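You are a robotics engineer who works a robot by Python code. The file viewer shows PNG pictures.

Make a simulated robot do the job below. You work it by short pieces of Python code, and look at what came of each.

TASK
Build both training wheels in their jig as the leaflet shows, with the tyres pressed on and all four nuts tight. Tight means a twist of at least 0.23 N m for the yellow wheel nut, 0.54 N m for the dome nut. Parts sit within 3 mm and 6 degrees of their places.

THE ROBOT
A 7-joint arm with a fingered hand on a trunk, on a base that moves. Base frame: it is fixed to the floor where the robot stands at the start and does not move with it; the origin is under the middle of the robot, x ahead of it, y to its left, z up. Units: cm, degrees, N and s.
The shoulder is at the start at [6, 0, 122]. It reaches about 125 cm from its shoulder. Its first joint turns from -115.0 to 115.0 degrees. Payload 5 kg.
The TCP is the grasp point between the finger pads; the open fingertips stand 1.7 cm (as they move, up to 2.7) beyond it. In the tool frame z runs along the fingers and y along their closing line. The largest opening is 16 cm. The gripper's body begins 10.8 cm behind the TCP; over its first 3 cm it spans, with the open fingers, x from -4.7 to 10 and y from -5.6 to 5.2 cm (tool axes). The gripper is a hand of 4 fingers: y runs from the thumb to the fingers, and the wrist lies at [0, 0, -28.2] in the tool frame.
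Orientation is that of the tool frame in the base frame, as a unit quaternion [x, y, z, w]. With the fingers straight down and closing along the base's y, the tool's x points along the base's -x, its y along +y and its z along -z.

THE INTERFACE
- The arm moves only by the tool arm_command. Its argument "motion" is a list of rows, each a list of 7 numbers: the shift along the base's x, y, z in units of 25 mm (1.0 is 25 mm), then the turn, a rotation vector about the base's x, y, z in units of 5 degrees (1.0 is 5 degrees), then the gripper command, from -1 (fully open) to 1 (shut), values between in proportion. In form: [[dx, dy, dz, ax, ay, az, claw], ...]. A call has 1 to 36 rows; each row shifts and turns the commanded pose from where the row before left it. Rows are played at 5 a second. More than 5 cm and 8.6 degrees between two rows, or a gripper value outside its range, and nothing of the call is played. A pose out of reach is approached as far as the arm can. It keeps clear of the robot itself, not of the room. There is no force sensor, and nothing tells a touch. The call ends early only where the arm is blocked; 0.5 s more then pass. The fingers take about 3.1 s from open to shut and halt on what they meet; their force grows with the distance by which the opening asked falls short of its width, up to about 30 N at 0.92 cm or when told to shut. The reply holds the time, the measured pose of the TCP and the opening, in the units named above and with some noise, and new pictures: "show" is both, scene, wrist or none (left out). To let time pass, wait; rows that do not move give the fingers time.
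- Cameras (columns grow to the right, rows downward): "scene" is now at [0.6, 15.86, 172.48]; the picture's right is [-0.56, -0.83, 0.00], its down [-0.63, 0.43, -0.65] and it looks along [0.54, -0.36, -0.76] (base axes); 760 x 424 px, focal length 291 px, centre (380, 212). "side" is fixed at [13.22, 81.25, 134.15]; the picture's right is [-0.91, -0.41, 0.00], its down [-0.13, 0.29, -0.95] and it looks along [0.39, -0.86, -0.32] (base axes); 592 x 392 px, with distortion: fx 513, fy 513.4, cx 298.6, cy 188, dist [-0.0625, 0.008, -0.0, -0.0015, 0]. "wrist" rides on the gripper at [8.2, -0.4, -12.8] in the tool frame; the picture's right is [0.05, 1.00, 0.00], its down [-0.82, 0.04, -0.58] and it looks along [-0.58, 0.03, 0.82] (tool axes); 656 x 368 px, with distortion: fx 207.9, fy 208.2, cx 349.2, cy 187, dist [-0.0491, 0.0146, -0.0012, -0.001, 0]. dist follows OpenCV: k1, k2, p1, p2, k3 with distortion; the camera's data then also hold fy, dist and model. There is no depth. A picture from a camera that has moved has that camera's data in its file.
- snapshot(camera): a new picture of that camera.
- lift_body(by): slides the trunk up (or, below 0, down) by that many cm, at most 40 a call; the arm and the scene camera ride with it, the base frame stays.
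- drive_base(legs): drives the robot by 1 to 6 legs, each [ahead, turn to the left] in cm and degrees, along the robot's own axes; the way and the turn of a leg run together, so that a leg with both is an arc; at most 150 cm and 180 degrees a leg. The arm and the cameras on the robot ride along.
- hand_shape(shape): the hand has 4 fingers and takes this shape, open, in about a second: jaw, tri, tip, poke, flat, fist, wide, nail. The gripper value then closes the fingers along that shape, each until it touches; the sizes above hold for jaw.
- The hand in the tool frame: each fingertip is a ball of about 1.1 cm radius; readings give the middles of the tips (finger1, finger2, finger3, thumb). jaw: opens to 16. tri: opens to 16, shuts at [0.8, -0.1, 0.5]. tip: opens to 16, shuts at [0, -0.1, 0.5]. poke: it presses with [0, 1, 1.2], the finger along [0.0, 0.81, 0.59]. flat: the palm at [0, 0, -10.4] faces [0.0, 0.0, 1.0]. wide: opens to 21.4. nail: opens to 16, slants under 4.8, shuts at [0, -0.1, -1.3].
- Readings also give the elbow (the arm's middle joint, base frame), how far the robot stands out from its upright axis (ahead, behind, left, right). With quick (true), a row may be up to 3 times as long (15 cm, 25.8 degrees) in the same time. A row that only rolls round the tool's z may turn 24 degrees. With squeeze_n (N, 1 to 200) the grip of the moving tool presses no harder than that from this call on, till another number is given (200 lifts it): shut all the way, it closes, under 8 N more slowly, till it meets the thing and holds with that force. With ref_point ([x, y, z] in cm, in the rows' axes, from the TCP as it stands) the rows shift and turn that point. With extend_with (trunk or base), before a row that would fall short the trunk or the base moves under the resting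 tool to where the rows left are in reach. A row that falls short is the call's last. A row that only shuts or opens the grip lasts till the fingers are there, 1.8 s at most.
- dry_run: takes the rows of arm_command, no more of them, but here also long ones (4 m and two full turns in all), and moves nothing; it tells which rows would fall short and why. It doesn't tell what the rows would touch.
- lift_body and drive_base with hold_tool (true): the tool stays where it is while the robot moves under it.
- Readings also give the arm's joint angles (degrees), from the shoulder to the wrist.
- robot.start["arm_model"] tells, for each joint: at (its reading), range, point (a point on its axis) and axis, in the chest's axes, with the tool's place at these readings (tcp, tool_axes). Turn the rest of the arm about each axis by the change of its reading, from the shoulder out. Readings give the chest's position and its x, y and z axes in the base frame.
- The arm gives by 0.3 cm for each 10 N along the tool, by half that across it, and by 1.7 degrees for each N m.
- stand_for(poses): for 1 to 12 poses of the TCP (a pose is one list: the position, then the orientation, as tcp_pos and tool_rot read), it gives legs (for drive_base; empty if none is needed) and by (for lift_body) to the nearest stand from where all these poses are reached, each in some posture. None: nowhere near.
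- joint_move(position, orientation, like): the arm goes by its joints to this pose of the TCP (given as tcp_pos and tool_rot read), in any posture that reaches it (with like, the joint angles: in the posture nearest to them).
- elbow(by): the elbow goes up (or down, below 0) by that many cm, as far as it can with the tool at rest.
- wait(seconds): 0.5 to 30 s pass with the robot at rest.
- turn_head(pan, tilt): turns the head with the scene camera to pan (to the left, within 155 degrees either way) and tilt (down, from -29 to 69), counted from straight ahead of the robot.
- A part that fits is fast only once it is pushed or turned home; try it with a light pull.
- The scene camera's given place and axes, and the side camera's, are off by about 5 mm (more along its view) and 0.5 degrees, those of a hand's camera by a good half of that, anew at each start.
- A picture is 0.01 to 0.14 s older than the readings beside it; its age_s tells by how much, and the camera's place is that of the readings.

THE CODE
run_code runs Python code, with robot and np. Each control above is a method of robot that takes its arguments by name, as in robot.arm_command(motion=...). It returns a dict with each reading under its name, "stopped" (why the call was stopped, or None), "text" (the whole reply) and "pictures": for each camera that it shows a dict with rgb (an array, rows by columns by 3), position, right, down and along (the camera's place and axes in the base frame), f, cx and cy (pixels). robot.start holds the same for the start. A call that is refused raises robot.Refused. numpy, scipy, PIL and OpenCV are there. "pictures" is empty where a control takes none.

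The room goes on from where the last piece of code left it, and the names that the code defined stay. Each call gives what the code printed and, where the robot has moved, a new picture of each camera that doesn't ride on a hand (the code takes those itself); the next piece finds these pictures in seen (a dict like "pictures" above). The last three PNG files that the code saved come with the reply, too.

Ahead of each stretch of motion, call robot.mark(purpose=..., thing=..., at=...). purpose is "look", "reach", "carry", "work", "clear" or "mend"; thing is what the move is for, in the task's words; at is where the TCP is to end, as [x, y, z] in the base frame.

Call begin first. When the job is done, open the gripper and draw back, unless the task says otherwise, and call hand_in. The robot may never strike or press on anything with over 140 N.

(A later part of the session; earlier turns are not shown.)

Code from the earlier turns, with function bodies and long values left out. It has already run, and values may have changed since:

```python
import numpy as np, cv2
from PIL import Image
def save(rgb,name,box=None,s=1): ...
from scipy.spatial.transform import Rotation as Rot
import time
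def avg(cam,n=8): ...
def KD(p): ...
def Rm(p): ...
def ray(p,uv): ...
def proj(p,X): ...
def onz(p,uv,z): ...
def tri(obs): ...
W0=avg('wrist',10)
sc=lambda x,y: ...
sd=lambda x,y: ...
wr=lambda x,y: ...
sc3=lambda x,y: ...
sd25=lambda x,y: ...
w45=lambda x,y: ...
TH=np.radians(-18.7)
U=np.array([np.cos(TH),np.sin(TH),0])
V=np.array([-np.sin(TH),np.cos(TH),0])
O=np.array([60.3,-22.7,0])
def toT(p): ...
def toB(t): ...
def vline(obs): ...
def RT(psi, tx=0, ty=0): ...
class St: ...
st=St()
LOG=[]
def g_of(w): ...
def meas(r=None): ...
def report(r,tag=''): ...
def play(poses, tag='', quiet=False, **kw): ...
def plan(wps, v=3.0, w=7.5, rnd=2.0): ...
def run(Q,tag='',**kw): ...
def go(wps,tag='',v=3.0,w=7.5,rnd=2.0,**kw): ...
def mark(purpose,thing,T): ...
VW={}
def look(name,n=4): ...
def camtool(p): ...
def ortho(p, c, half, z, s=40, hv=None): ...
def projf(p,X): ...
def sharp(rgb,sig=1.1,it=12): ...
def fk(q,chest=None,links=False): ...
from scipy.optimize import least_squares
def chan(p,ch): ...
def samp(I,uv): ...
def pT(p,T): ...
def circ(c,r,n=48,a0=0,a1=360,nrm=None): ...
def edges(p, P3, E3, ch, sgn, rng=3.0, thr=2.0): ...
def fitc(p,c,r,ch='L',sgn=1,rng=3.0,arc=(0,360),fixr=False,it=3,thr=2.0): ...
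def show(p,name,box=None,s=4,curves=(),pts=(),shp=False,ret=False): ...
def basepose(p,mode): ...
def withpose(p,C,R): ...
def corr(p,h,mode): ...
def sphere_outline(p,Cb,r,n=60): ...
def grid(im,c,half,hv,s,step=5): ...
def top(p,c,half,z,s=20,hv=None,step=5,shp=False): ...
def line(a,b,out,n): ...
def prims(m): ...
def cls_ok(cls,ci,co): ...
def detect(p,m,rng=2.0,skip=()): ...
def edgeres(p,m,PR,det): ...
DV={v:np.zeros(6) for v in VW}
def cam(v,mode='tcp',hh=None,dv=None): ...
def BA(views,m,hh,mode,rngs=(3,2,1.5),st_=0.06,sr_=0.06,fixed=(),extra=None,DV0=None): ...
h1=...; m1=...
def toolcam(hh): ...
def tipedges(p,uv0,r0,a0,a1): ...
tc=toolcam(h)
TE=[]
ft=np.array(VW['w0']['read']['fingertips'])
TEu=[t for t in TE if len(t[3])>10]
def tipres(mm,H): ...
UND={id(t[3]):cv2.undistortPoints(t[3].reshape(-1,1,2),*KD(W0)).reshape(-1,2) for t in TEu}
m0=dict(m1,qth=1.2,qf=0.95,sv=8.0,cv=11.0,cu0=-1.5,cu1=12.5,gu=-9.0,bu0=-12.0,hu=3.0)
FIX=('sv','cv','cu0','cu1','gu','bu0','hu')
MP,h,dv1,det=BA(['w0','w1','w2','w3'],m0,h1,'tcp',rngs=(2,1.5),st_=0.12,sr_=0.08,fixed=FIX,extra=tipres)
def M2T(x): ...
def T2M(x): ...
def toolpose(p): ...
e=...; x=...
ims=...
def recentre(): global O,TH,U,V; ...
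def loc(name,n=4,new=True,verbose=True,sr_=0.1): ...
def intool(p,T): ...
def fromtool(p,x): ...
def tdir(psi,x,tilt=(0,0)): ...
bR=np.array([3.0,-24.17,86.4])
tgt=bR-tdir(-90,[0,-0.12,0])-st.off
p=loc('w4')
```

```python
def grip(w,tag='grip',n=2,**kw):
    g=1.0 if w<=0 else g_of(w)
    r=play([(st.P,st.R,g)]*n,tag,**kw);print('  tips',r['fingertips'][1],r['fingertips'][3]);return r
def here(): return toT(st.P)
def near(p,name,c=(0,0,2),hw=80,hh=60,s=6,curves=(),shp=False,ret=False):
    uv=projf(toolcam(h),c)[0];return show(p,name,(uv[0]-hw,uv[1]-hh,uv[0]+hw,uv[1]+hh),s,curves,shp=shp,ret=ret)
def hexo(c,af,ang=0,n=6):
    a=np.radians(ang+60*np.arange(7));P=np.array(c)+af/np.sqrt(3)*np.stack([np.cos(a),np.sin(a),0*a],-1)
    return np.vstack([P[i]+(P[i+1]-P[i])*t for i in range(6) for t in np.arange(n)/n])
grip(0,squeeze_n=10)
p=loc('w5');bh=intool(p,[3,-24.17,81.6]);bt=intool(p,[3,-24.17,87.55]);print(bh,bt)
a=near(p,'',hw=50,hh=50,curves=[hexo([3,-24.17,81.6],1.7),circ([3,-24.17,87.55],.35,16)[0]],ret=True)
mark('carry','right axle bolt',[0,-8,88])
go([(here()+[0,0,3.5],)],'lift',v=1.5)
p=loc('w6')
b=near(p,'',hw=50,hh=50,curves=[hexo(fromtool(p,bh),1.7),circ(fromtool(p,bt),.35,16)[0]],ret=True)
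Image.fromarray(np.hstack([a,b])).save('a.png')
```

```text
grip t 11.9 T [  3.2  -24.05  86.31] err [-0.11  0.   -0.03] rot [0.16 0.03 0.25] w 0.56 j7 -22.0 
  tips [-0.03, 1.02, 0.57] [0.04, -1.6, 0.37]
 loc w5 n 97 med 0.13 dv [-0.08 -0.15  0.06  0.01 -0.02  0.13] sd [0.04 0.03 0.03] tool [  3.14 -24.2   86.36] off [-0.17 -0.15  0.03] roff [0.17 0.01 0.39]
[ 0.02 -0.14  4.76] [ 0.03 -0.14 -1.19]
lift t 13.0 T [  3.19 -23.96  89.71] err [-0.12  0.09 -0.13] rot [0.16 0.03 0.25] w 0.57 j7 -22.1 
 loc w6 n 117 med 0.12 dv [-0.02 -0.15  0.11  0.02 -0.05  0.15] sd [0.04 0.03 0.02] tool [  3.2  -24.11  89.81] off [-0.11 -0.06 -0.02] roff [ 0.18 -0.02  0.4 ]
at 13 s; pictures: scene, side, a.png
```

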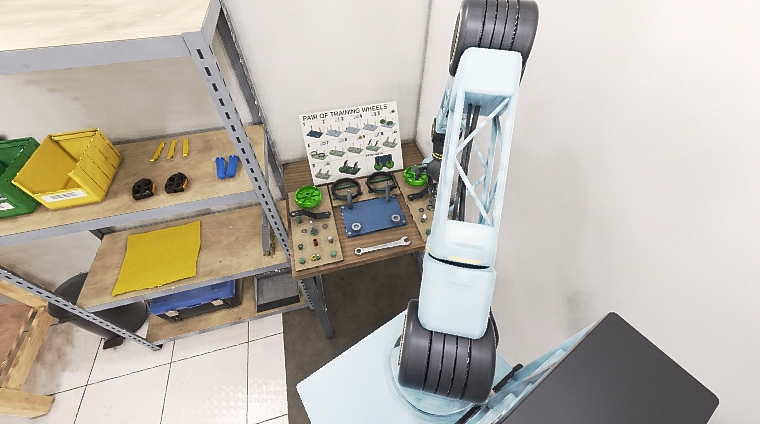

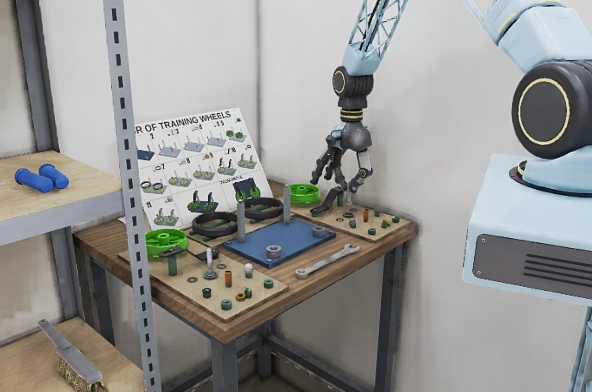

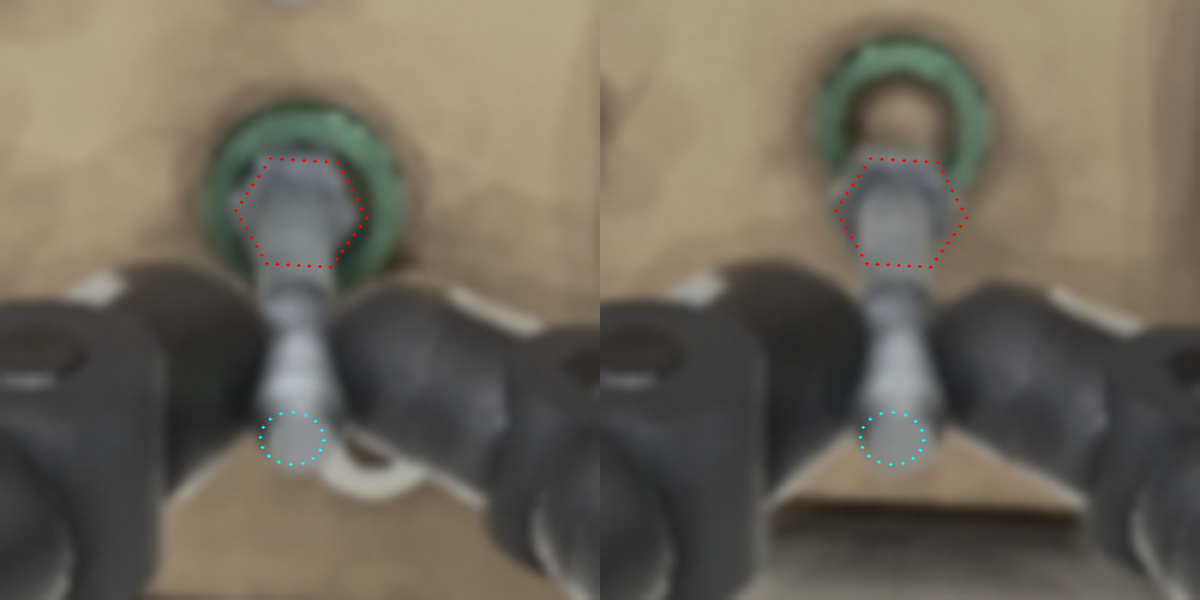

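```python
st.shape='tip'
def seg(a,b,r,n=4): return [np.r_[np.array(a)+(np.array(b)-np.array(a))*t,r] for t in np.linspace(0,1,n)]
def handsph(w,shape=None):
    shape=shape or st.shape;S=[];yf=w/2+1.0;yt=-w/2-1.3;zt=0.5
    def finger(x,y):
        k=max(0,1-w/16);pip=[x,max(y+2.6*k-1.5*(1-k),4.0),-5.0];dip=[x,y+1.3*k,-1.8]
        return seg([x,3.5,-10.4],pip,1.4)+seg(pip,dip,1.3,3)+seg(dip,[x,y,zt],1.0,3)
    S+=finger(0,yf)
    for x in(3,-3):
        S+=finger(x,yf) if shape=='jaw' or(shape=='tri' and x>0) else seg([x,3.5,-10.4],[x,12.4,-1.4],1.25,9)
    k=max(0,1-w/16);j=[0,yt-2.3*k,-4.2];S+=seg([0,-3.5,-10],j,1.7)+seg(j,[0,yt,0.4],1.3)
    nf=len(S)
    for x in(-2.3,2.3):
        for y in(-2.9,2.9):
            for z in(-12.5,-15):S.append(np.r_[x,y,z,2.8])
    S+=seg([5,-0.4,-14],[8.6,-0.4,-13.3],1.8,3)+seg([0,0,-18],[0,0,-24],3.6,3)+[np.r_[0,0,-28.2,5.0]]
    return np.array(S)
OBS={'wall':('box',[-80,60,-80,-36.3,0,250]),'shelf':('box',[6.5,50,36,120,0,200]),'boardR':('box',[-12,27.6,-32.6,-15.5,70,81]),'boardL':('box',[-12,27.6,15.5,32.6,70,81]),
'jig':('box',[-2.5,13.5,-12,12,70,81.6]),'leaf':('leaf',None)}
for s,S in((1,'L'),(-1,'R')):
    OBS['post'+S]=('cyl',[11.1,8*s,0.9,92.6]);OBS['sock'+S]=('cyl',[0,8*s,1.75,83.1]);OBS['wheel'+S]=('cyl',[21,24.2*s,5.1,85]);OBS['tyre'+S]=('cyl',[21,7.2*s,6.3,84.3])
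    OBS['brkHi'+S]=('box',[7.8,11.3]+sorted([26*s,32.6*s])+[70,87.3]);OBS['brkMid'+S]=('box',[7.8,11.3]+sorted([22*s,26*s])+[70,85.5]);OBS['brkLo'+S]=('box',[7.8,11.3]+sorted([16.3*s,22*s])+[70,82.9])
    OBS['slv'+S]=('cyl',[-3,24.2*s,.8,84.4]);OBS['pegI'+S]=('cyl',[-9,18.5*s,1.1,82.7]);OBS['pegO'+S]=('cyl',[-9,29.7*s,1.1,82.7]);OBS['pegY'+S]=('cyl',[-9,24.2*s,.9,83.2]);OBS['pegD'+S]=('cyl',[-3,18.5*s,.9,84.2 if s>0 else 83]);OBS['pegB'+S]=('cyl',[-3,29.8*s,1,82.8]);OBS['hold'+S]=('cyl',[3,24.2*s,1.5,81.5])
OBS['boltL']=('cyl',[3,24.2,.5,87.6]);OBS['domeR']=('cyl',[-1.9,-19.7,1,83]);OBS['ynutR']=('cyl',[-9,-25.5,1,82.8]);OBS['ynutL']=('cyl',[-8.3,25.8,1,82])
def sdf(kind,a,P):
    if kind=='box':
        lo=np.array(a[0::2]);hi=np.array(a[1::2]);d=np.maximum(lo-P,P-hi);return np.linalg.norm(np.maximum(d,0),axis=-1)+np.minimum(d.max(-1),0)
    if kind=='cyl':
        d=np.stack([np.hypot(P[...,0]-a[0],P[...,1]-a[1])-a[2],P[...,2]-a[3]],-1);return np.linalg.norm(np.maximum(d,0),axis=-1)+np.minimum(d.max(-1),0)
    if kind=='leaf':
        e=np.array([17,25.5]);L=np.linalg.norm(e);e=e/L;q=np.stack([P[...,0]-28.8,P[...,2]-80.6],-1);t=np.clip(q@e,0,L);return np.hypot(np.linalg.norm(q-t[...,None]*e,axis=-1),np.maximum(abs(P[...,1])-21.5,0))
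def clear(Q,held=None,lim=1.2,shape=None,wmin=0):
    Q=np.vstack([np.r_[toT(st.P),st.psi,st.tilt,st.g],Q]);Q=np.array([np.interp(np.linspace(0,len(Q)-1,3*len(Q)),np.arange(len(Q)),Q[:,k]) for k in range(7)]).T
    best={}
    for i,q in enumerate(Q):
        S=handsph(max(8*(1-q[6]),wmin),shape);nh=len(S)
        if held is not None:S=np.vstack([S,held])
        P=toT(toB(q[:3])+RT(*q[3:6]).apply(S[:,:3]))
        for k,(kind,a) in OBS.items():
            d=sdf(kind,a,P)-S[:,3];j=d.argmin()
            if d[j]<best.get(k,(lim,))[0]: best[k]=(round(float(d[j]),2),'%d%%'%(100*i/len(Q)),'held' if j>=nh else S[j,:3].round(0).tolist())
    print('  clear:',best);return best
held=np.array(seg([0,0,0],[0,0,4.6],0.6)+[np.r_[0,0,4.6,1.0]])
Q=plan([([-1.5,-17,91],-45),([0.1,-7.9,89.5],-30)],v=2.5,rnd=5);b=clear(Q,held)
```

```text
clear: {'postR': (-0.72, '64%', [-3.0, 12.0, -1.0]), 'sockR': (0.8, '97%', 'held')}
at 13 s; pictures: none, as the robot has not moved
```

```python
Q=plan([([-0.5,-19,90.5],-30),([-0.5,-12,90.2],10),([0.2,-7.9,89.5],30)],v=2.5,w=8.3,rnd=4);b=clear(Q,held)
Q2=plan([([-1.5,-19.5,90.5],-40),([-2.5,-13,90.3],-28),([0.2,-7.9,89.5],-30)],v=2.5,w=8.3,rnd=4);b2=clear(Q2,held);print(len(Q),len(Q2))
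if 'postR' not in b2: Q=Q2;b=b2
if min([v[0] for v in b.values()]+[9])>0.5:
    run(Q,'carry');p=loc('w7')
    near(p,'a.png',c=(0,0,4),hw=70,hh=60,s=8,curves=[hexo([0,-8,MP['sz']],1.85),hexo(fromtool(p,bh),1.7,st.psi+90),circ(fromtool(p,bt),.35,16)[0]],shp=True)
```

```text
clear: {'postR': (0.56, '48%', [-3.0, 12.0, -1.0]), 'sockR': (0.8, '98%', 'held')}
  clear: {'postR': (1.1, '57%', [-3.0, 12.0, -1.0]), 'sockR': (0.8, '97%', 'held')}
17 13
carry t 16.8 T [ 0.02 -7.75 89.17] err [-0.18  0.15 -0.33] rot [0.06 0.15 0.06] w 0.57 j7 -96.7 
 loc w7 n 206 med 0.17 dv [ 0.33 -0.1   0.19 -0.01  0.13  0.08] sd [0.02 0.01 0.01] tool [ 0.31 -7.83 89.34] off [ 0.11  0.07 -0.16] roff [0.05 0.28 0.13]
at 17 s; pictures: scene, side, a.png
```

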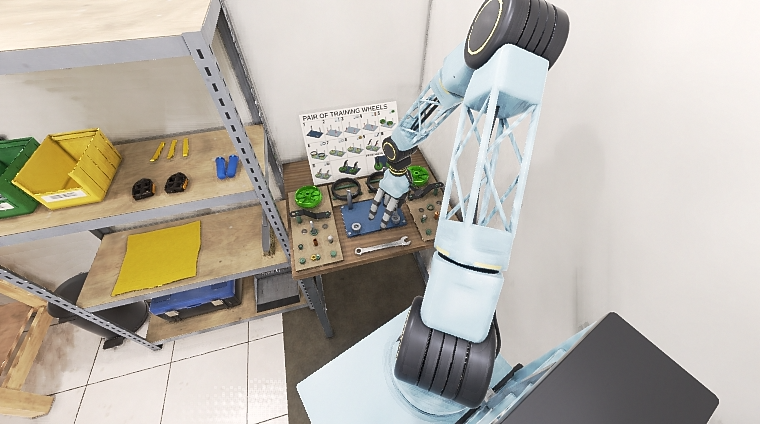

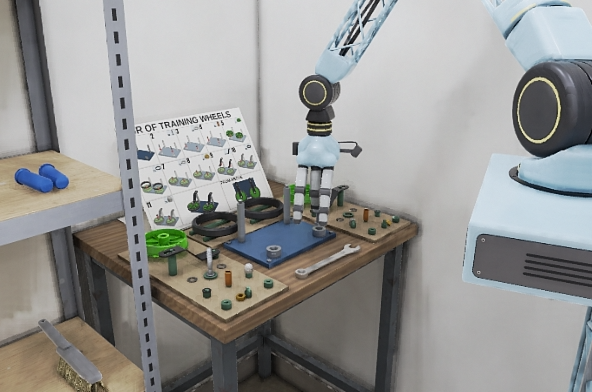

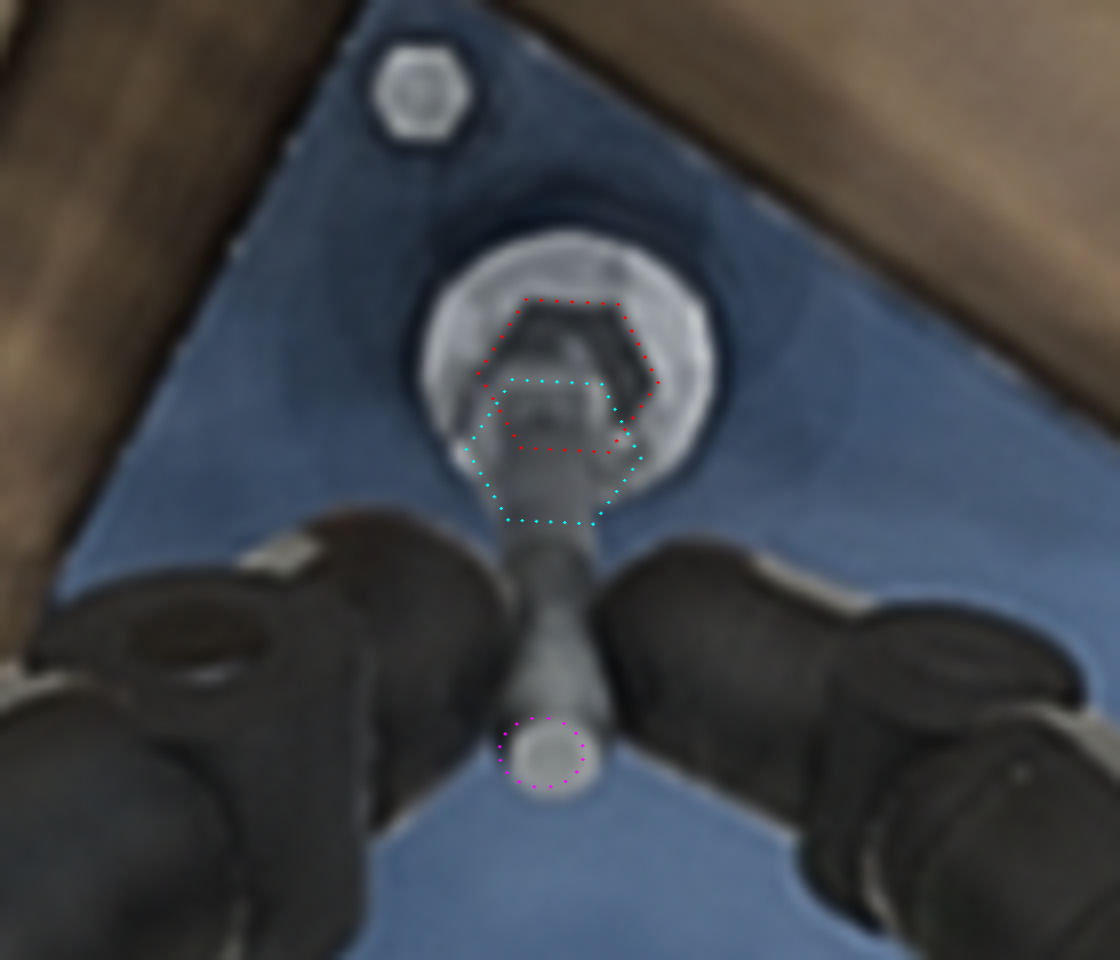

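```python
vs=['w0','w1','w2','w3','w4','w6','w7']
mA,hA,dvA,_=BA(vs,MP,np.array([0.21,0.25,0.3,0.02,0.38,-0.13]),'cam',rngs=(3.5,2,1.5),st_=0.1,sr_=0.08,fixed=FIX)
print({k:round(float(v),2) for k,v in mA.items()})
mB,hB,dvB,_=BA(vs,MP,h,'tcp',rngs=(2,1.5),st_=0.12,sr_=0.08,fixed=FIX,extra=tipres,DV0=DV)
print({k:round(float(v),2) for k,v in mB.items()})
for v in vs: print(v,camtool(VW[v])[0])
p6=loc('w6',new=False);p7=loc('w7',new=False)
ims=[]
for p in(p6,p7):
    c=fromtool(p,bh);ims.append(grid(ortho(dict(p,rgb=sharp(p['rgb'])),c,2,c[2],150),c,2,2,150,100))
    for q in hexo([0,0,0],1.7,0,8): cv2.circle(ims[-1],(int(300-q[1]*150),int(300-q[0]*150)),1,(255,0,0),-1)
Image.fromarray(np.hstack(ims)).save('a.png')
```

```text
cam cost 105.0 h [ 0.15  0.21  0.18  0.08  0.52 -0.24] sd [0.06 0.14 0.19 0.05 0.15 0.22]
   w0 307 med 0.11 dv [ 0.01  0.06 -0.04  0.01 -0.03  0.  ]
   w1 403 med 0.12 dv [-0.03  0.06  0.08 -0.04 -0.    0.06]
   w2 264 med 0.12 dv [-0.02  0.02  0.   -0.   -0.01 -0.03]
   w3 129 med 0.11 dv [-0.03  0.   -0.07 -0.01 -0.   -0.12]
   w4 101 med 0.10 dv [-0.02 -0.02  0.02  0.   -0.04  0.1 ]
   w6 117 med 0.11 dv [ 0.04 -0.05 -0.03  0.01 -0.03 -0.03]
   w7 215 med 0.12 dv [ 0.04 -0.07  0.02 -0.05  0.03  0.04]
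{'ou': -0.13, 'ov': -0.1, 'th': 0.23, 'bu0': -12.0, 'bu1': 27.49, 'bv0': 15.52, 'bv1': 32.52, 'bz': 81.13, 'mu0': 14.52, 'mv': 14.82, 'ju0': -2.57, 'ju1': 13.55, 'jv': 12.08, 'jz': 81.43, 'sv': 8.0, 'sz': 83.24, 'sr': 1.75, 'cu0': -1.5, 'cu1': 12.5, 'cv': 11.0, 'cz': 81.85, 'cr': 0.54, 'pu': 11.19, 'pz': 91.47, 'pr': 0.92, 'gu': -9.0, 'gv0': 18.51, 'gv1': 29.69, 'gz': 82.34, 'gr': 0.98, 'hu': 3.0, 'hv': 24.19, 'hz': 81.56, 'hr': 1.5, 'eb': 0.21, 'ej': -0.27, 'rth': 1.2, 'rf': 0.95, 'qth': 1.22, 'qf': 0.88}
tcp cost 117.6 h [ 0.18  0.15  0.42  0.09  0.58 -0.21] sd [0.06 0.04 0.09 0.05 0.13 0.17]
   w0 306 med 0.10 dv [-0.08  0.09 -0.04 -0.01 -0.01  0.03]
   w1 406 med 0.12 dv [-0.04  0.05 -0.17 -0.06  0.01 -0.08]
   w2 264 med 0.11 dv [-0.03  0.03  0.   -0.03  0.   -0.04]
   w3 129 med 0.11 dv [ 0.03  0.04  0.02 -0.02 -0.   -0.04]
   w4 102 med 0.09 dv [-0.05 -0.09  0.01 -0.03 -0.03  0.01]
   w6 117 med 0.11 dv [-0.01 -0.08  0.05  0.01 -0.02  0.11]
   w7 215 med 0.12 dv [ 0.18 -0.03  0.13 -0.01  0.05  0.04]
{'ou': -0.12, 'ov': 0.04, 'th': 0.23, 'bu0': -12.0, 'bu1': 27.52, 'bv0': 15.52, 'bv1': 32.53, 'bz': 80.91, 'mu0': 14.53, 'mv': 14.83, 'ju0': -2.57, 'ju1': 13.56, 'jv': 12.08, 'jz': 81.21, 'sv': 8.0, 'sz': 83.02, 'sr': 1.75, 'cu0': -1.5, 'cu1': 12.5, 'cv': 11.0, 'cz': 81.63, 'cr': 0.54, 'pu': 11.14, 'pz': 91.28, 'pr': 0.9, 'gu': -9.0, 'gv0': 18.51, 'gv1': 29.69, 'gz': 82.12, 'gr': 0.98, 'hu': 3.0, 'hv': 24.18, 'hz': 81.36, 'hr': 1.5, 'eb': 0.19, 'ej': -0.27, 'rth': 1.2, 'rf': 0.95, 'qth': 1.19, 'qf': 0.91}
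w0 [  8.25  -0.45 -12.8 ]
w1 [  8.15  -0.58 -12.53]
w2 [  8.06  -0.49 -12.8 ]
w3 [  8.04  -0.34 -12.89]
w4 [  7.94  -0.44 -12.76]
w6 [  7.96  -0.48 -12.87]
w7 [  8.05  -0.57 -12.92]
 loc w6 n 117 med 0.12 dv [-0.02 -0.15  0.11  0.02 -0.05  0.15] sd [0.04 0.03 0.02] tool [  3.2  -24.11  89.81] off [-0.11 -0.06 -0.02] roff [ 0.18 -0.02  0.4 ]
 loc w7 n 206 med 0.17 dv [ 0.33 -0.1   0.19 -0.01  0.13  0.08] sd [0.02 0.01 0.01] tool [ 0.31 -7.83 89.34] off [ 0.11  0.07 -0.16] roff [0.05 0.28 0.13]
at 17 s; pictures: a.png
```

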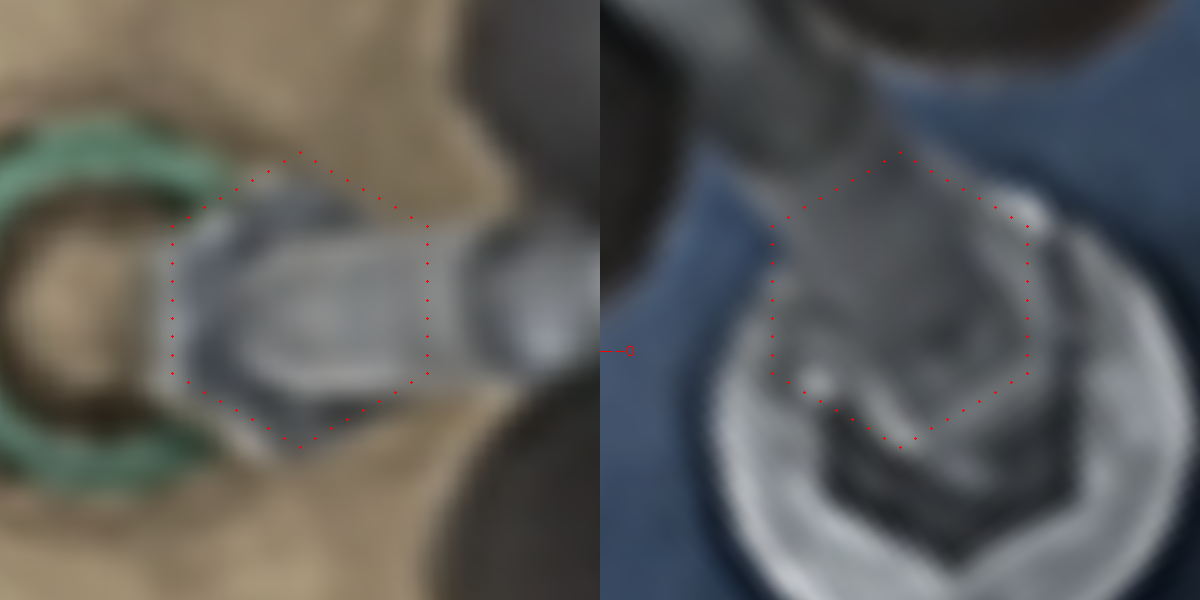

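```python
def cam(v,mode='cam',hh=None,dv=None):
    hh=h if hh is None else hh;dv=DV.get(v,np.zeros(6)) if dv is None else dv
    C,R=basepose(VW[v],mode);C=C+R.apply(hh[:3]);R=R*Rot.from_rotvec(hh[3:6],degrees=True)
    return withpose(VW[v],C+dv[0]*U+dv[1]*V+[0,0,dv[2]],Rot.from_rotvec(dv[3]*U+dv[4]*V+[0,0,dv[5]],degrees=True)*R)
MP,h,dvA,_=BA(vs,mA,hA,'cam',rngs=(2,1.5),st_=0.05,sr_=0.07,fixed=FIX,extra=tipres,DV0=dvA);DV=dict(dvA)
print({k:round(float(v),2) for k,v in MP.items()},tipres(MP,h).std(),toolcam(h)['position']);recentre()
p5=loc('w5',new=False);bh=intool(p5,[3-0.13,-24.17,MP['bz']+0.64]);bt=intool(p5,[3.07,-24.17,MP['bz']+6.6]);print(bh,bt)
p=loc('w7',new=False);st.off=toT(p['P'])-toT(st.P)
def aim(T,x,psi,tilt=(0,0)): return np.array(T,float)-tdir(psi,x,tilt)-st.off
tl=(-1.9,0)
go([(aim([0,-8,MP['sz']+0.64+0.25],bh,-30,tl),-30,None,tl)],'above',v=0.6)
p=loc('w8');print('head',fromtool(p,bh),'top',fromtool(p,bt))
near(p,'a.png',c=(0,0,4),hw=50,hh=50,s=9,curves=[hexo([0,-8,MP['sz']],1.85),hexo(fromtool(p,bh),1.62,0),circ(fromtool(p,bt),.35,16)[0]],shp=True)
```

```text
cam cost 121.1 h [ 0.15  0.14  0.31  0.09  0.56 -0.27] sd [0.03 0.04 0.07 0.05 0.09 0.13]
   w0 307 med 0.11 dv [ 0.02  0.03 -0.02  0.   -0.03  0.01]
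   w1 406 med 0.11 dv [-0.03  0.04  0.07 -0.03 -0.01  0.06]
   w2 265 med 0.11 dv [-0.02  0.02  0.    0.   -0.   -0.03]
   w3 129 med 0.12 dv [-0.02  0.02 -0.06  0.01  0.02 -0.12]
   w4 100 med 0.10 dv [-0.01  0.01  0.02  0.   -0.03  0.09]
   w6 117 med 0.10 dv [ 0.03 -0.03 -0.03  0.   -0.04 -0.02]
   w7 217 med 0.11 dv [ 0.04 -0.08  0.02 -0.06  0.01  0.03]
{'ou': -0.13, 'ov': -0.09, 'th': 0.27, 'bu0': -12.0, 'bu1': 27.5, 'bv0': 15.52, 'bv1': 32.52, 'bz': 80.99, 'mu0': 14.52, 'mv': 14.82, 'ju0': -2.57, 'ju1': 13.55, 'jv': 12.08, 'jz': 81.28, 'sv': 8.0, 'sz': 83.09, 'sr': 1.75, 'cu0': -1.5, 'cu1': 12.5, 'cv': 11.0, 'cz': 81.71, 'cr': 0.54, 'pu': 11.19, 'pz': 91.31, 'pr': 0.92, 'gu': -9.0, 'gv0': 18.51, 'gv1': 29.69, 'gz': 82.2, 'gr': 0.98, 'hu': 3.0, 'hv': 24.19, 'hz': 81.42, 'hr': 1.5, 'eb': 0.21, 'ej': -0.28, 'rth': 1.2, 'rf': 0.95, 'qth': 1.16, 'qf': 0.92} 0.35558559401887996 [  7.91  -0.28 -12.63]
 loc w5 n 99 med 0.10 dv [-0.04  0.01  0.02  0.   -0.04  0.1 ] sd [0.04 0.03 0.03] tool [  3.2  -24.25  86.3 ] off [-0.13 -0.28 -0.03] roff [0.18 0.03 0.35]
[ 0.07 -0.33  4.67] [ 0.08 -0.13 -1.29]
 loc w7 n 216 med 0.11 dv [ 0.04 -0.08  0.02 -0.06  0.02  0.04] sd [0.02 0.01 0.01] tool [ 0.31 -7.76 89.29] off [ 0.02  0.05 -0.21] roff [0.08 0.28 0.08]
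above t 19.2 T [-0.12 -7.72 88.79] err [-0.25  0.22 -0.08] rot [ 0.07 -0.26  0.37] w 0.57 j7 -54.2 
 loc w8 n 314 med 0.21 dv [ 0.12 -0.01 -0.   -0.11 -0.13  0.08] sd [0.02 0.02 0.01] tool [ 0.08 -7.9  88.76] off [-0.04  0.04 -0.11] roff [ 0.05 -0.23  0.39]
head [-0.04 -8.01 84.08] top [-0.08 -8.01 90.04]
at 19 s; pictures: scene, side, a.png
```

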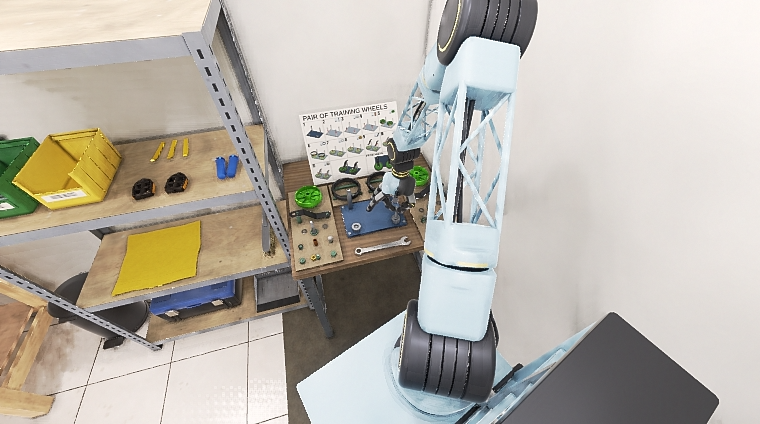

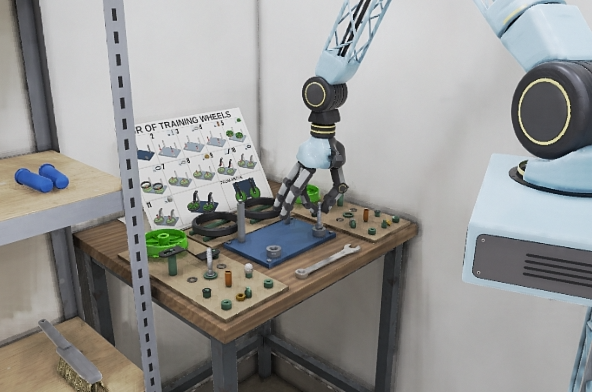

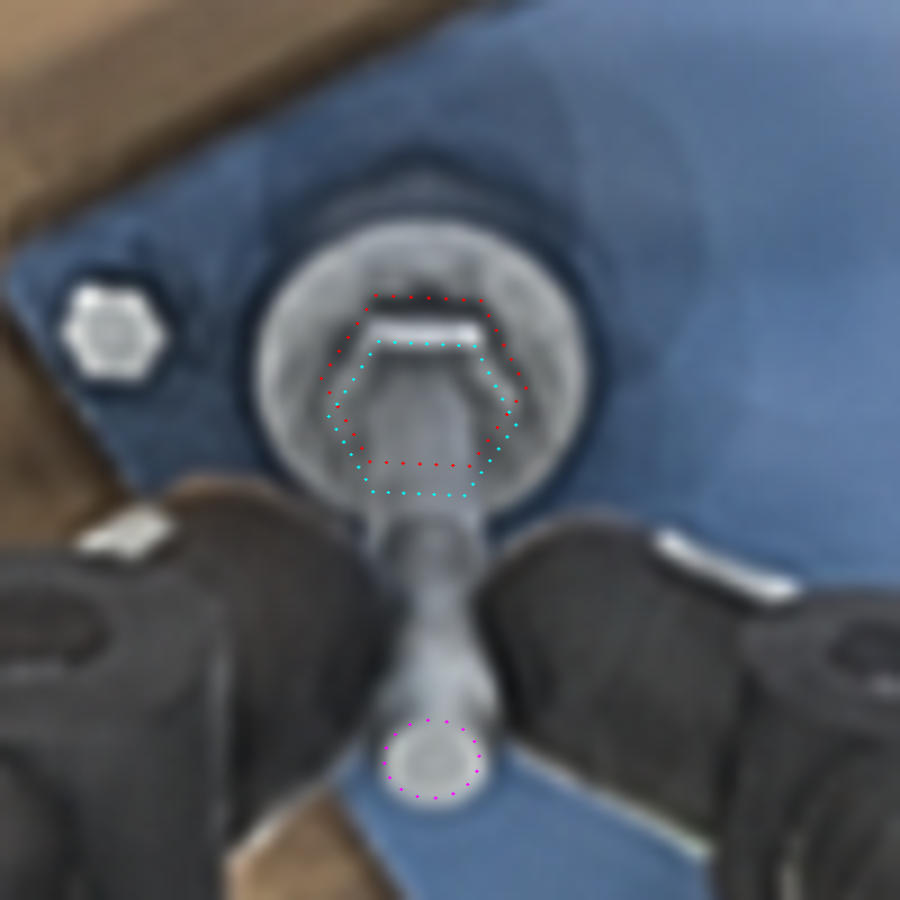

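```python
go([(here()+[0.03,0,-1.15],)],'insert',v=0.35)
p=loc('w9');print('head',fromtool(p,bh),'top',fromtool(p,bt))
near(p,'a.png',c=(0,0,4),hw=50,hh=50,s=9,curves=[hexo([0,-8,MP['sz']],1.85),hexo(fromtool(p,bh),1.62,0),circ(fromtool(p,bt),.35,16)[0]],shp=True)
```

```text
insert t 20.8 T [ 0.1  -7.87 87.73] err [-0.06  0.07  0.01] rot [ 0.08 -0.15  0.48] w 0.47 j7 -54.0 
 loc w9 n 288 med 0.21 dv [-0.03  0.03 -0.02 -0.03 -0.   -0.  ] sd [0.02 0.02 0.01] tool [ 0.18 -7.97 87.75] off [ 0.03 -0.03  0.03] roff [ 0.08 -0.24  0.44]
head [ 0.06 -8.08 83.06] top [ 0.02 -8.08 89.03]
at 21 s; pictures: scene, side, a.png
```

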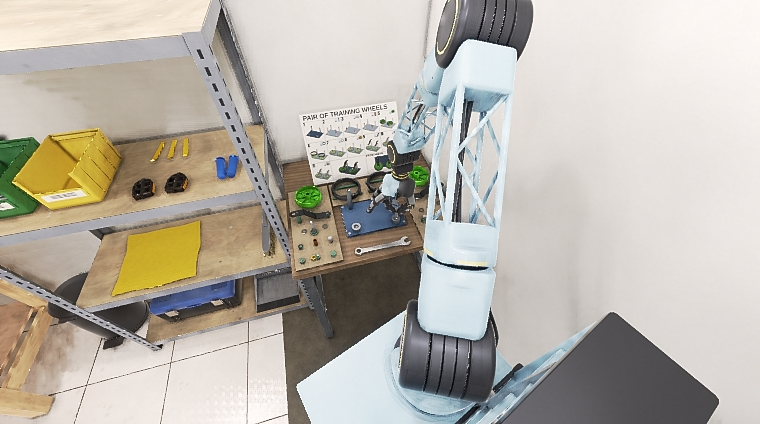

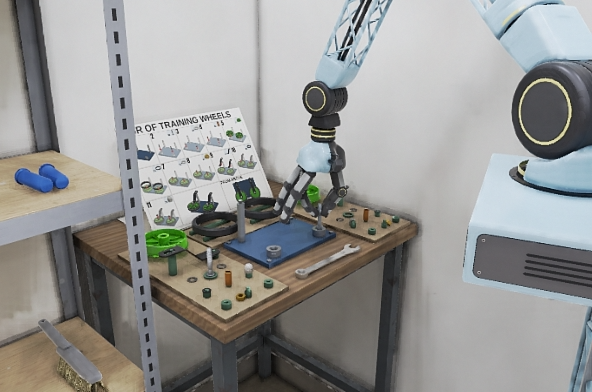

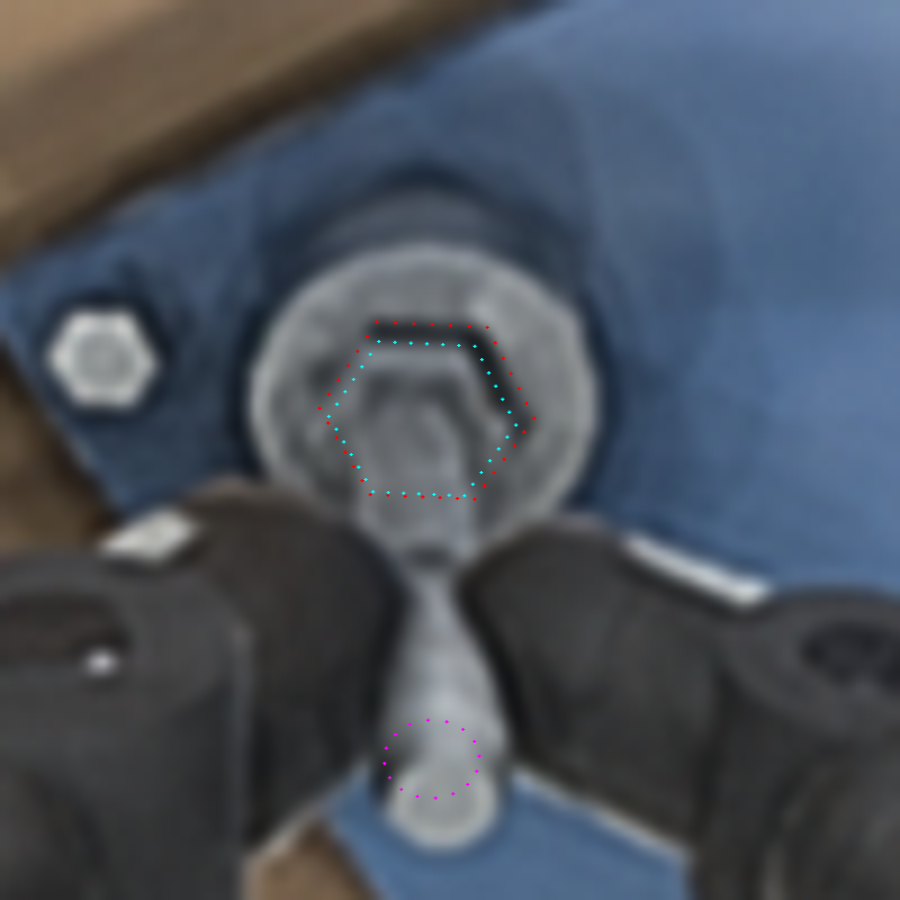

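```python
def tview(p,c,half=2.0,s=130,psi=None,shp=True,polys=()):
    # top view about c (table frame), with overlays; up=+u, left=+v
    im=np.ascontiguousarray(np.clip(ortho(dict(p,rgb=sharp(p['rgb'])) if shp else p,c,half,c[2],s),0,255).astype(np.uint8))
    cols=[(255,0,0),(0,255,255),(255,0,255),(255,255,0)]
    for i,P in enumerate(polys):
        P=np.array(P,float);C=toT(p['position']);P=C+(P-C)*((c[2]-C[2])/(P[:,2]-C[2]))[:,None]
        for q in P: cv2.circle(im,(int(round(((c[1]+half-q[1])*s-.5)*16)),int(round(((c[0]+half-q[0])*s-.5)*16))),18,cols[i%4],-1,cv2.LINE_AA,4)
    return im
def stack(ims,name='a.png',ncol=None):
    ncol=ncol or len(ims);H=max(i.shape[0] for i in ims);W=max(i.shape[1] for i in ims)
    ims=[np.pad(np.clip(i,0,255).astype(np.uint8),((0,H-i.shape[0]),(0,W-i.shape[1]),(0,0))) for i in ims]
    while len(ims)%ncol: ims.append(np.zeros_like(ims[0]))
    Image.fromarray(np.vstack([np.hstack(ims[i:i+ncol]) for i in range(0,len(ims),ncol)])).save(name)
p=loc('w9b',n=8)
sz=MP['sz'];pl=[hexo([0,-8,sz],1.8),circ([0,-8,sz],1.75)[0]]
stack([tview(loc(v,new=False,verbose=False),[0,-8,sz],polys=pl) for v in('w2','w8','w9b')])
PR=prims(MP)
print({k:round(float(np.median(edgeres(p,MP,PR,{k:d}))),2) for k,d in p['det'].items()})
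D1=avg('side',8);show(D1,'b.png',(295,190,345,245),14)
```

```text
loc w9b n 288 med 0.21 dv [-0.03  0.03 -0.02 -0.03 -0.   -0.  ] sd [0.02 0.02 0.01] tool [ 0.18 -7.97 87.75] off [ 0.03 -0.04  0.03] roff [ 0.08 -0.24  0.44]
{'bLR': 0.21, 'bRF': 0.01, 'bRB': -0.09, 'bRR': 0.01, 'bRL': 0.12, 'mF': -0.09, 'mR': 0.05, 'mL': 0.06, 'jF': 0.31, 'jB': 0.22, 'jR': 0.11, 'jL': 0.62, 'sockL': 0.19, 'scrFL': 0.1, 'scrBL': -0.25, 'postL': 0.2, 'scrFR': -0.01, 'scrBR': 0.14, 'postR': -0.01, 'pegIR': -0.0, 'pegOR': 0.5}
at 21 s; pictures: a.png, b.png
```

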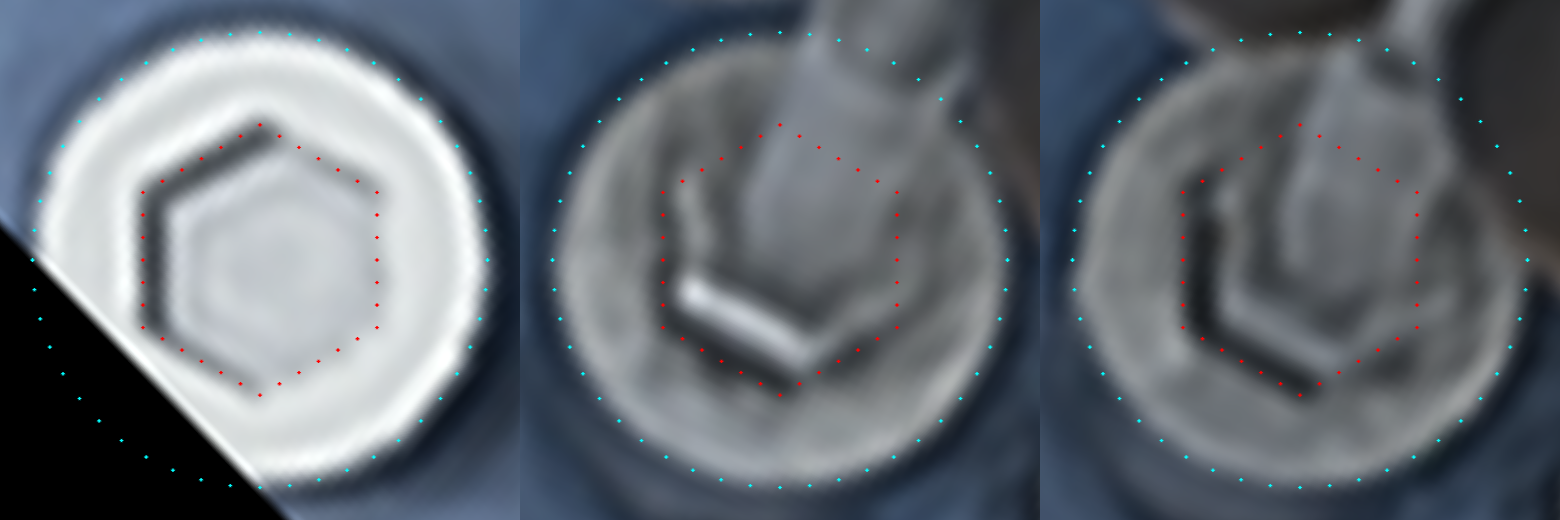

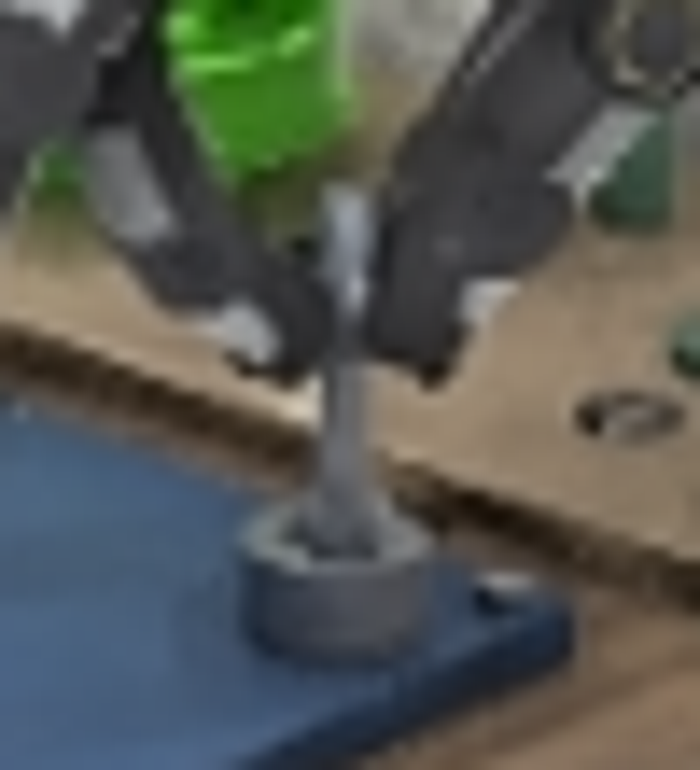

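```python
def look(name,n=4):
    # wait till the camera's place is steady, then average
    last=None
    for i in range(8):
        q=robot.snapshot(camera='wrist')['pictures']['wrist']
        if last is not None and np.abs(q['position']-last).max()<0.011: break
        last=q['position'];time.sleep(0.15)
    if i>1: print('  settled after',i)
    p=avg('wrist',n); p['read']={k:v for k,v in st.last.items() if k not in('pictures','text')}; p['cmd']=(st.P.copy(),st.R); VW[name]=p; return p
mark('mend','right axle bolt',[0.1,-7.8,87.2])
go([(here()+[0,0.03,0.3],),(here()+[-0.02,0.15,0.4],)],'ease',v=0.2)
p=loc('w10');print(st.last['fingertips']);print('head',fromtool(p,bh),'top',fromtool(p,bt))
pl=[hexo([0,-8,sz],1.9),circ([0,-8,sz],1.75)[0]]
stack([tview(p,[0,-8,sz],polys=pl,s=150),near(p,'',c=(0,0,3),hw=40,hh=40,s=7.5,curves=[circ(fromtool(p,bt),.35,16)[0]],shp=True,ret=True)])
```

```text
ease t 21.7 T [-0.03 -7.71 87.99] err [-0.16  0.08 -0.13] rot [ 0.08 -0.15  0.48] w 0.46 j7 -54.0 
 loc w10 n 303 med 0.21 dv [-0.04  0.01  0.03 -0.1  -0.04 -0.02] sd [0.02 0.02 0.01] tool [ 0.15 -7.84 87.99] off [ 0.01 -0.05 -0.13] roff [ 0.07 -0.23  0.44]
[[2.98, 9.84, 0.44], [0.04, 0.88, 0.51], [-3.03, 9.78, 0.45], [0.0, -1.47, 0.34]]
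head [ 0.03 -7.95 83.31] top [-0.02 -7.95 89.27]
at 22 s; pictures: scene, side, a.png
```

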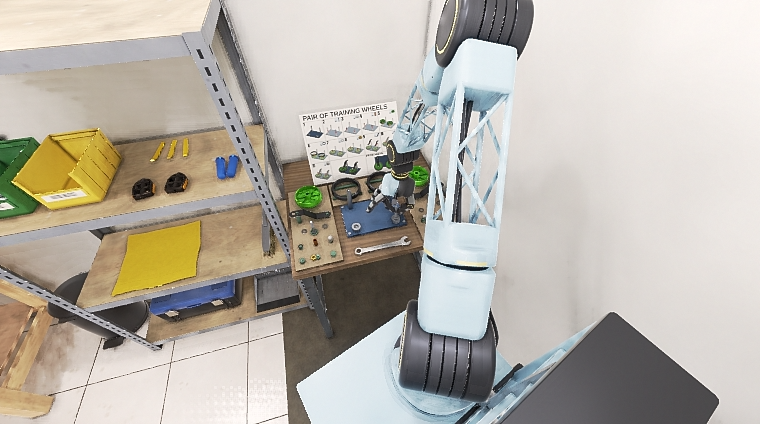

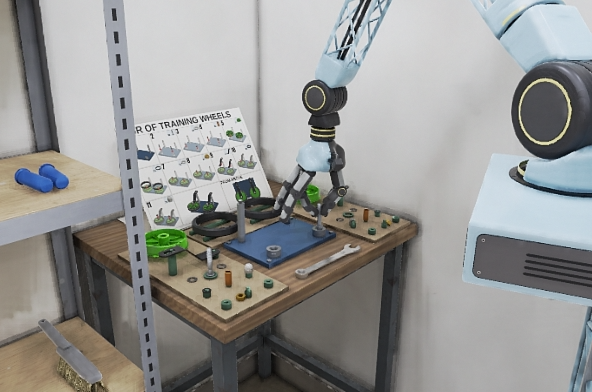

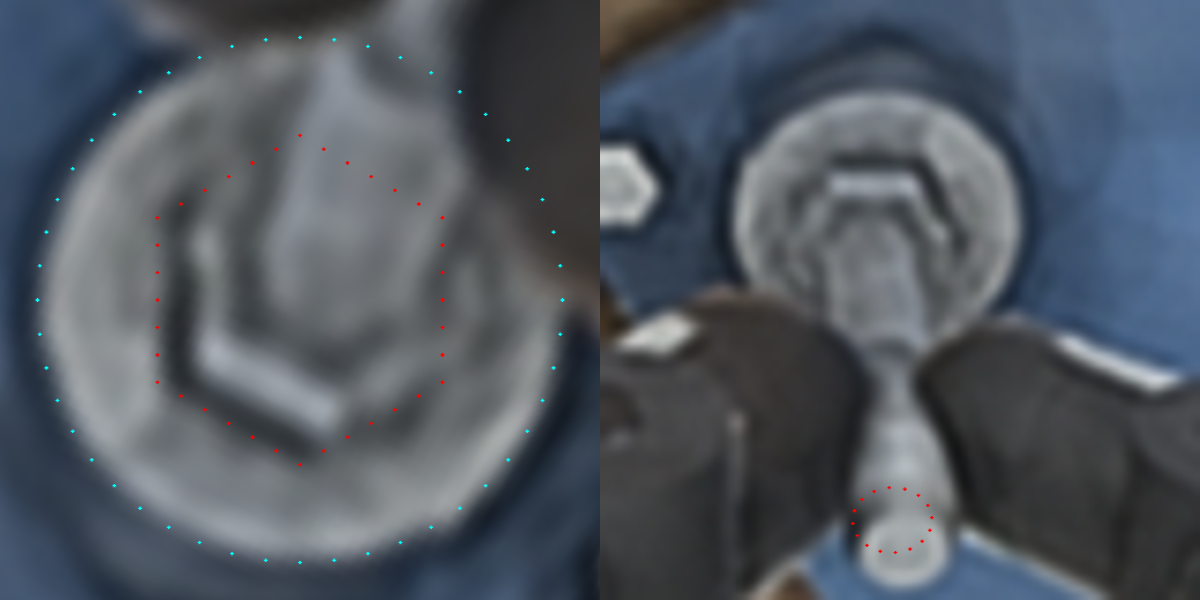

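```python
go([(here()+[0.04,0.08,-0.1],),(here()+[0.04,0.08,-0.85],)],'insert',v=0.25,rnd=0.05)
p=loc('w11');print(st.last['fingertips']);print('head',fromtool(p,bh),'top',fromtool(p,bt))
stack([tview(p,[0,-8,sz],polys=pl,s=150),near(p,'',c=(0,0,3),hw=40,hh=40,s=7.5,curves=[circ(fromtool(p,bt),.35,16)[0]],shp=True,ret=True)])
print([(l[0],l[4]['fingertips'][0]) for l in LOG])
```

```text
insert t 23.3 T [ 0.28 -7.62 87.25] err [ 0.1   0.09 -0.02] rot [ 0.08 -0.15  0.48] w 0.38 j7 -53.7 
 loc w11 n 284 med 0.21 dv [-0.04 -0.08 -0.08 -0.15 -0.06  0.03] sd [0.01 0.02 0.01] tool [ 0.23 -7.76 87.26] off [ 0.05 -0.06 -0.01] roff [ 0.08 -0.25  0.44]
[[2.98, 9.84, 0.44], [0.03, 0.93, 0.59], [-3.03, 9.78, 0.45], [0.07, -1.45, 0.37]]
head [ 0.11 -7.87 82.57] top [ 0.07 -7.87 88.54]
[('tip', [3.04, 12.22, -1.44]), ('way', [2.97, 12.33, -1.44]), ('wait', [2.98, 12.23, -1.33]), ('way2', [2.98, 12.45, -1.39]), ('hover', [2.93, 12.34, -1.5]), ('down', [2.93, 12.34, -1.5]), ('grip', [3.09, 10.7, -0.23]), ('lift', [2.98, 9.84, 0.44]), ('carry', [2.98, 9.84, 0.44]), ('above', [2.98, 9.84, 0.44]), ('insert', [2.98, 9.84, 0.44]), ('ease', [2.98, 9.84, 0.44]), ('insert', [2.98, 9.84, 0.44])]
at 23 s; pictures: scene, side, a.png
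```

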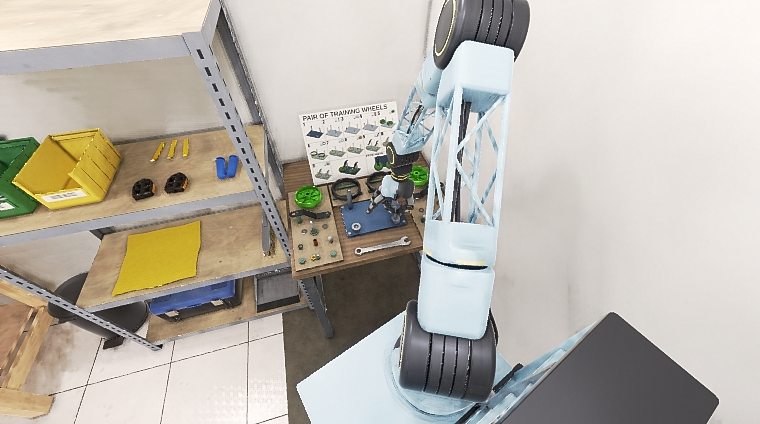

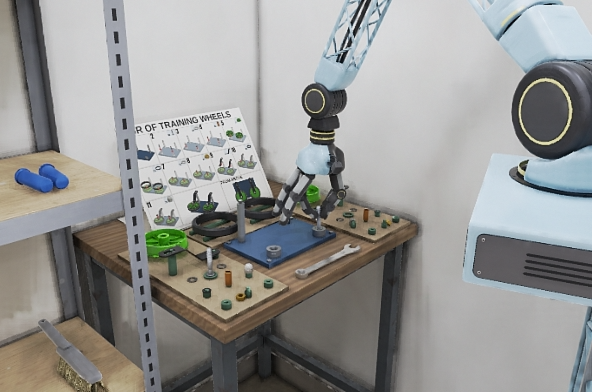

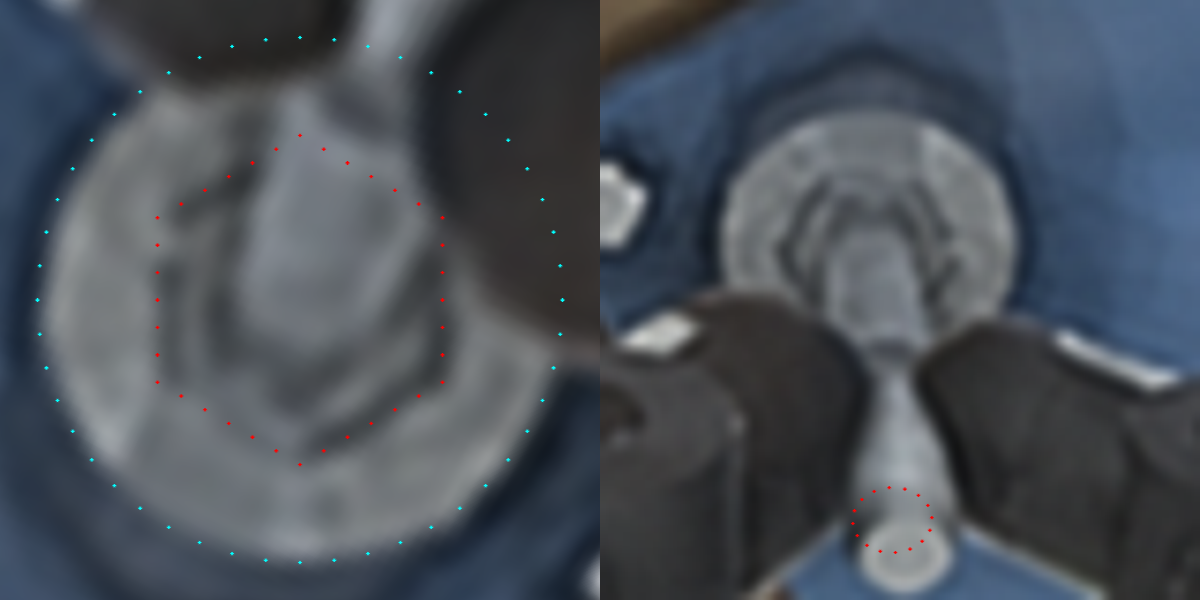

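```python
mark('carry','right axle bolt',[0.2,-7.8,87.0])
go([(here()+[-0.04,-0.03,-0.25],)],'home',v=0.25)
p=loc('w12')
def bolttop(p,T):
    return fitc(p,T,0.36,'L',1,rng=3,thr=3)
for v in('w9b','w10','w11','w12'):
    q=loc(v,new=False,verbose=False);f=fitc(q,toT(onz(q,projf(toolcam(h),bt)[0]+[1,4],89.3)),0.38,'L',1,rng=2,thr=3,arc=(-120,60));print(v,f['uv'],f['r'],f['n'],f['c'],toT(q['P']))
stack([tview(p,[0,-8,sz],polys=pl,s=150),near(p,'',c=(0,0,3),hw=40,hh=40,s=7.5,curves=[circ(fromtool(p,bt),.35,16)[0]],shp=True,ret=True)])
```

```text
home t 23.8 T [ 0.24 -7.72 87.05] err [0.1  0.02 0.03] rot [ 0.19 -0.28  0.48] w 0.38 j7 -53.7 
 loc w12 n 286 med 0.21 dv [ 0.03  0.01 -0.09 -0.03 -0.11 -0.  ] sd [0.02 0.02 0.01] tool [ 0.24 -7.83 87.19] off [ 0.1  -0.1   0.17] roff [ 0.07 -0.27  0.42]
w9b [344.71 190.04] 0.3886829264726733 48 [ 0.25 -8.12 89.3 ] [ 0.18 -7.97 87.75]
w10 [345.05 189.32] 0.38306187400475367 48 [ 0.34 -8.01 89.3 ] [ 0.15 -7.84 87.99]
w11 [345.28 189.94] 0.36923484193084294 48 [-0.02 -7.72 89.3 ] [ 0.23 -7.76 87.26]
w12 [344.63 190.84] 0.36746768445364614 48 [-0.01 -7.84 89.3 ] [ 0.24 -7.83 87.19]
at 24 s; pictures: scene, side, a.png
```

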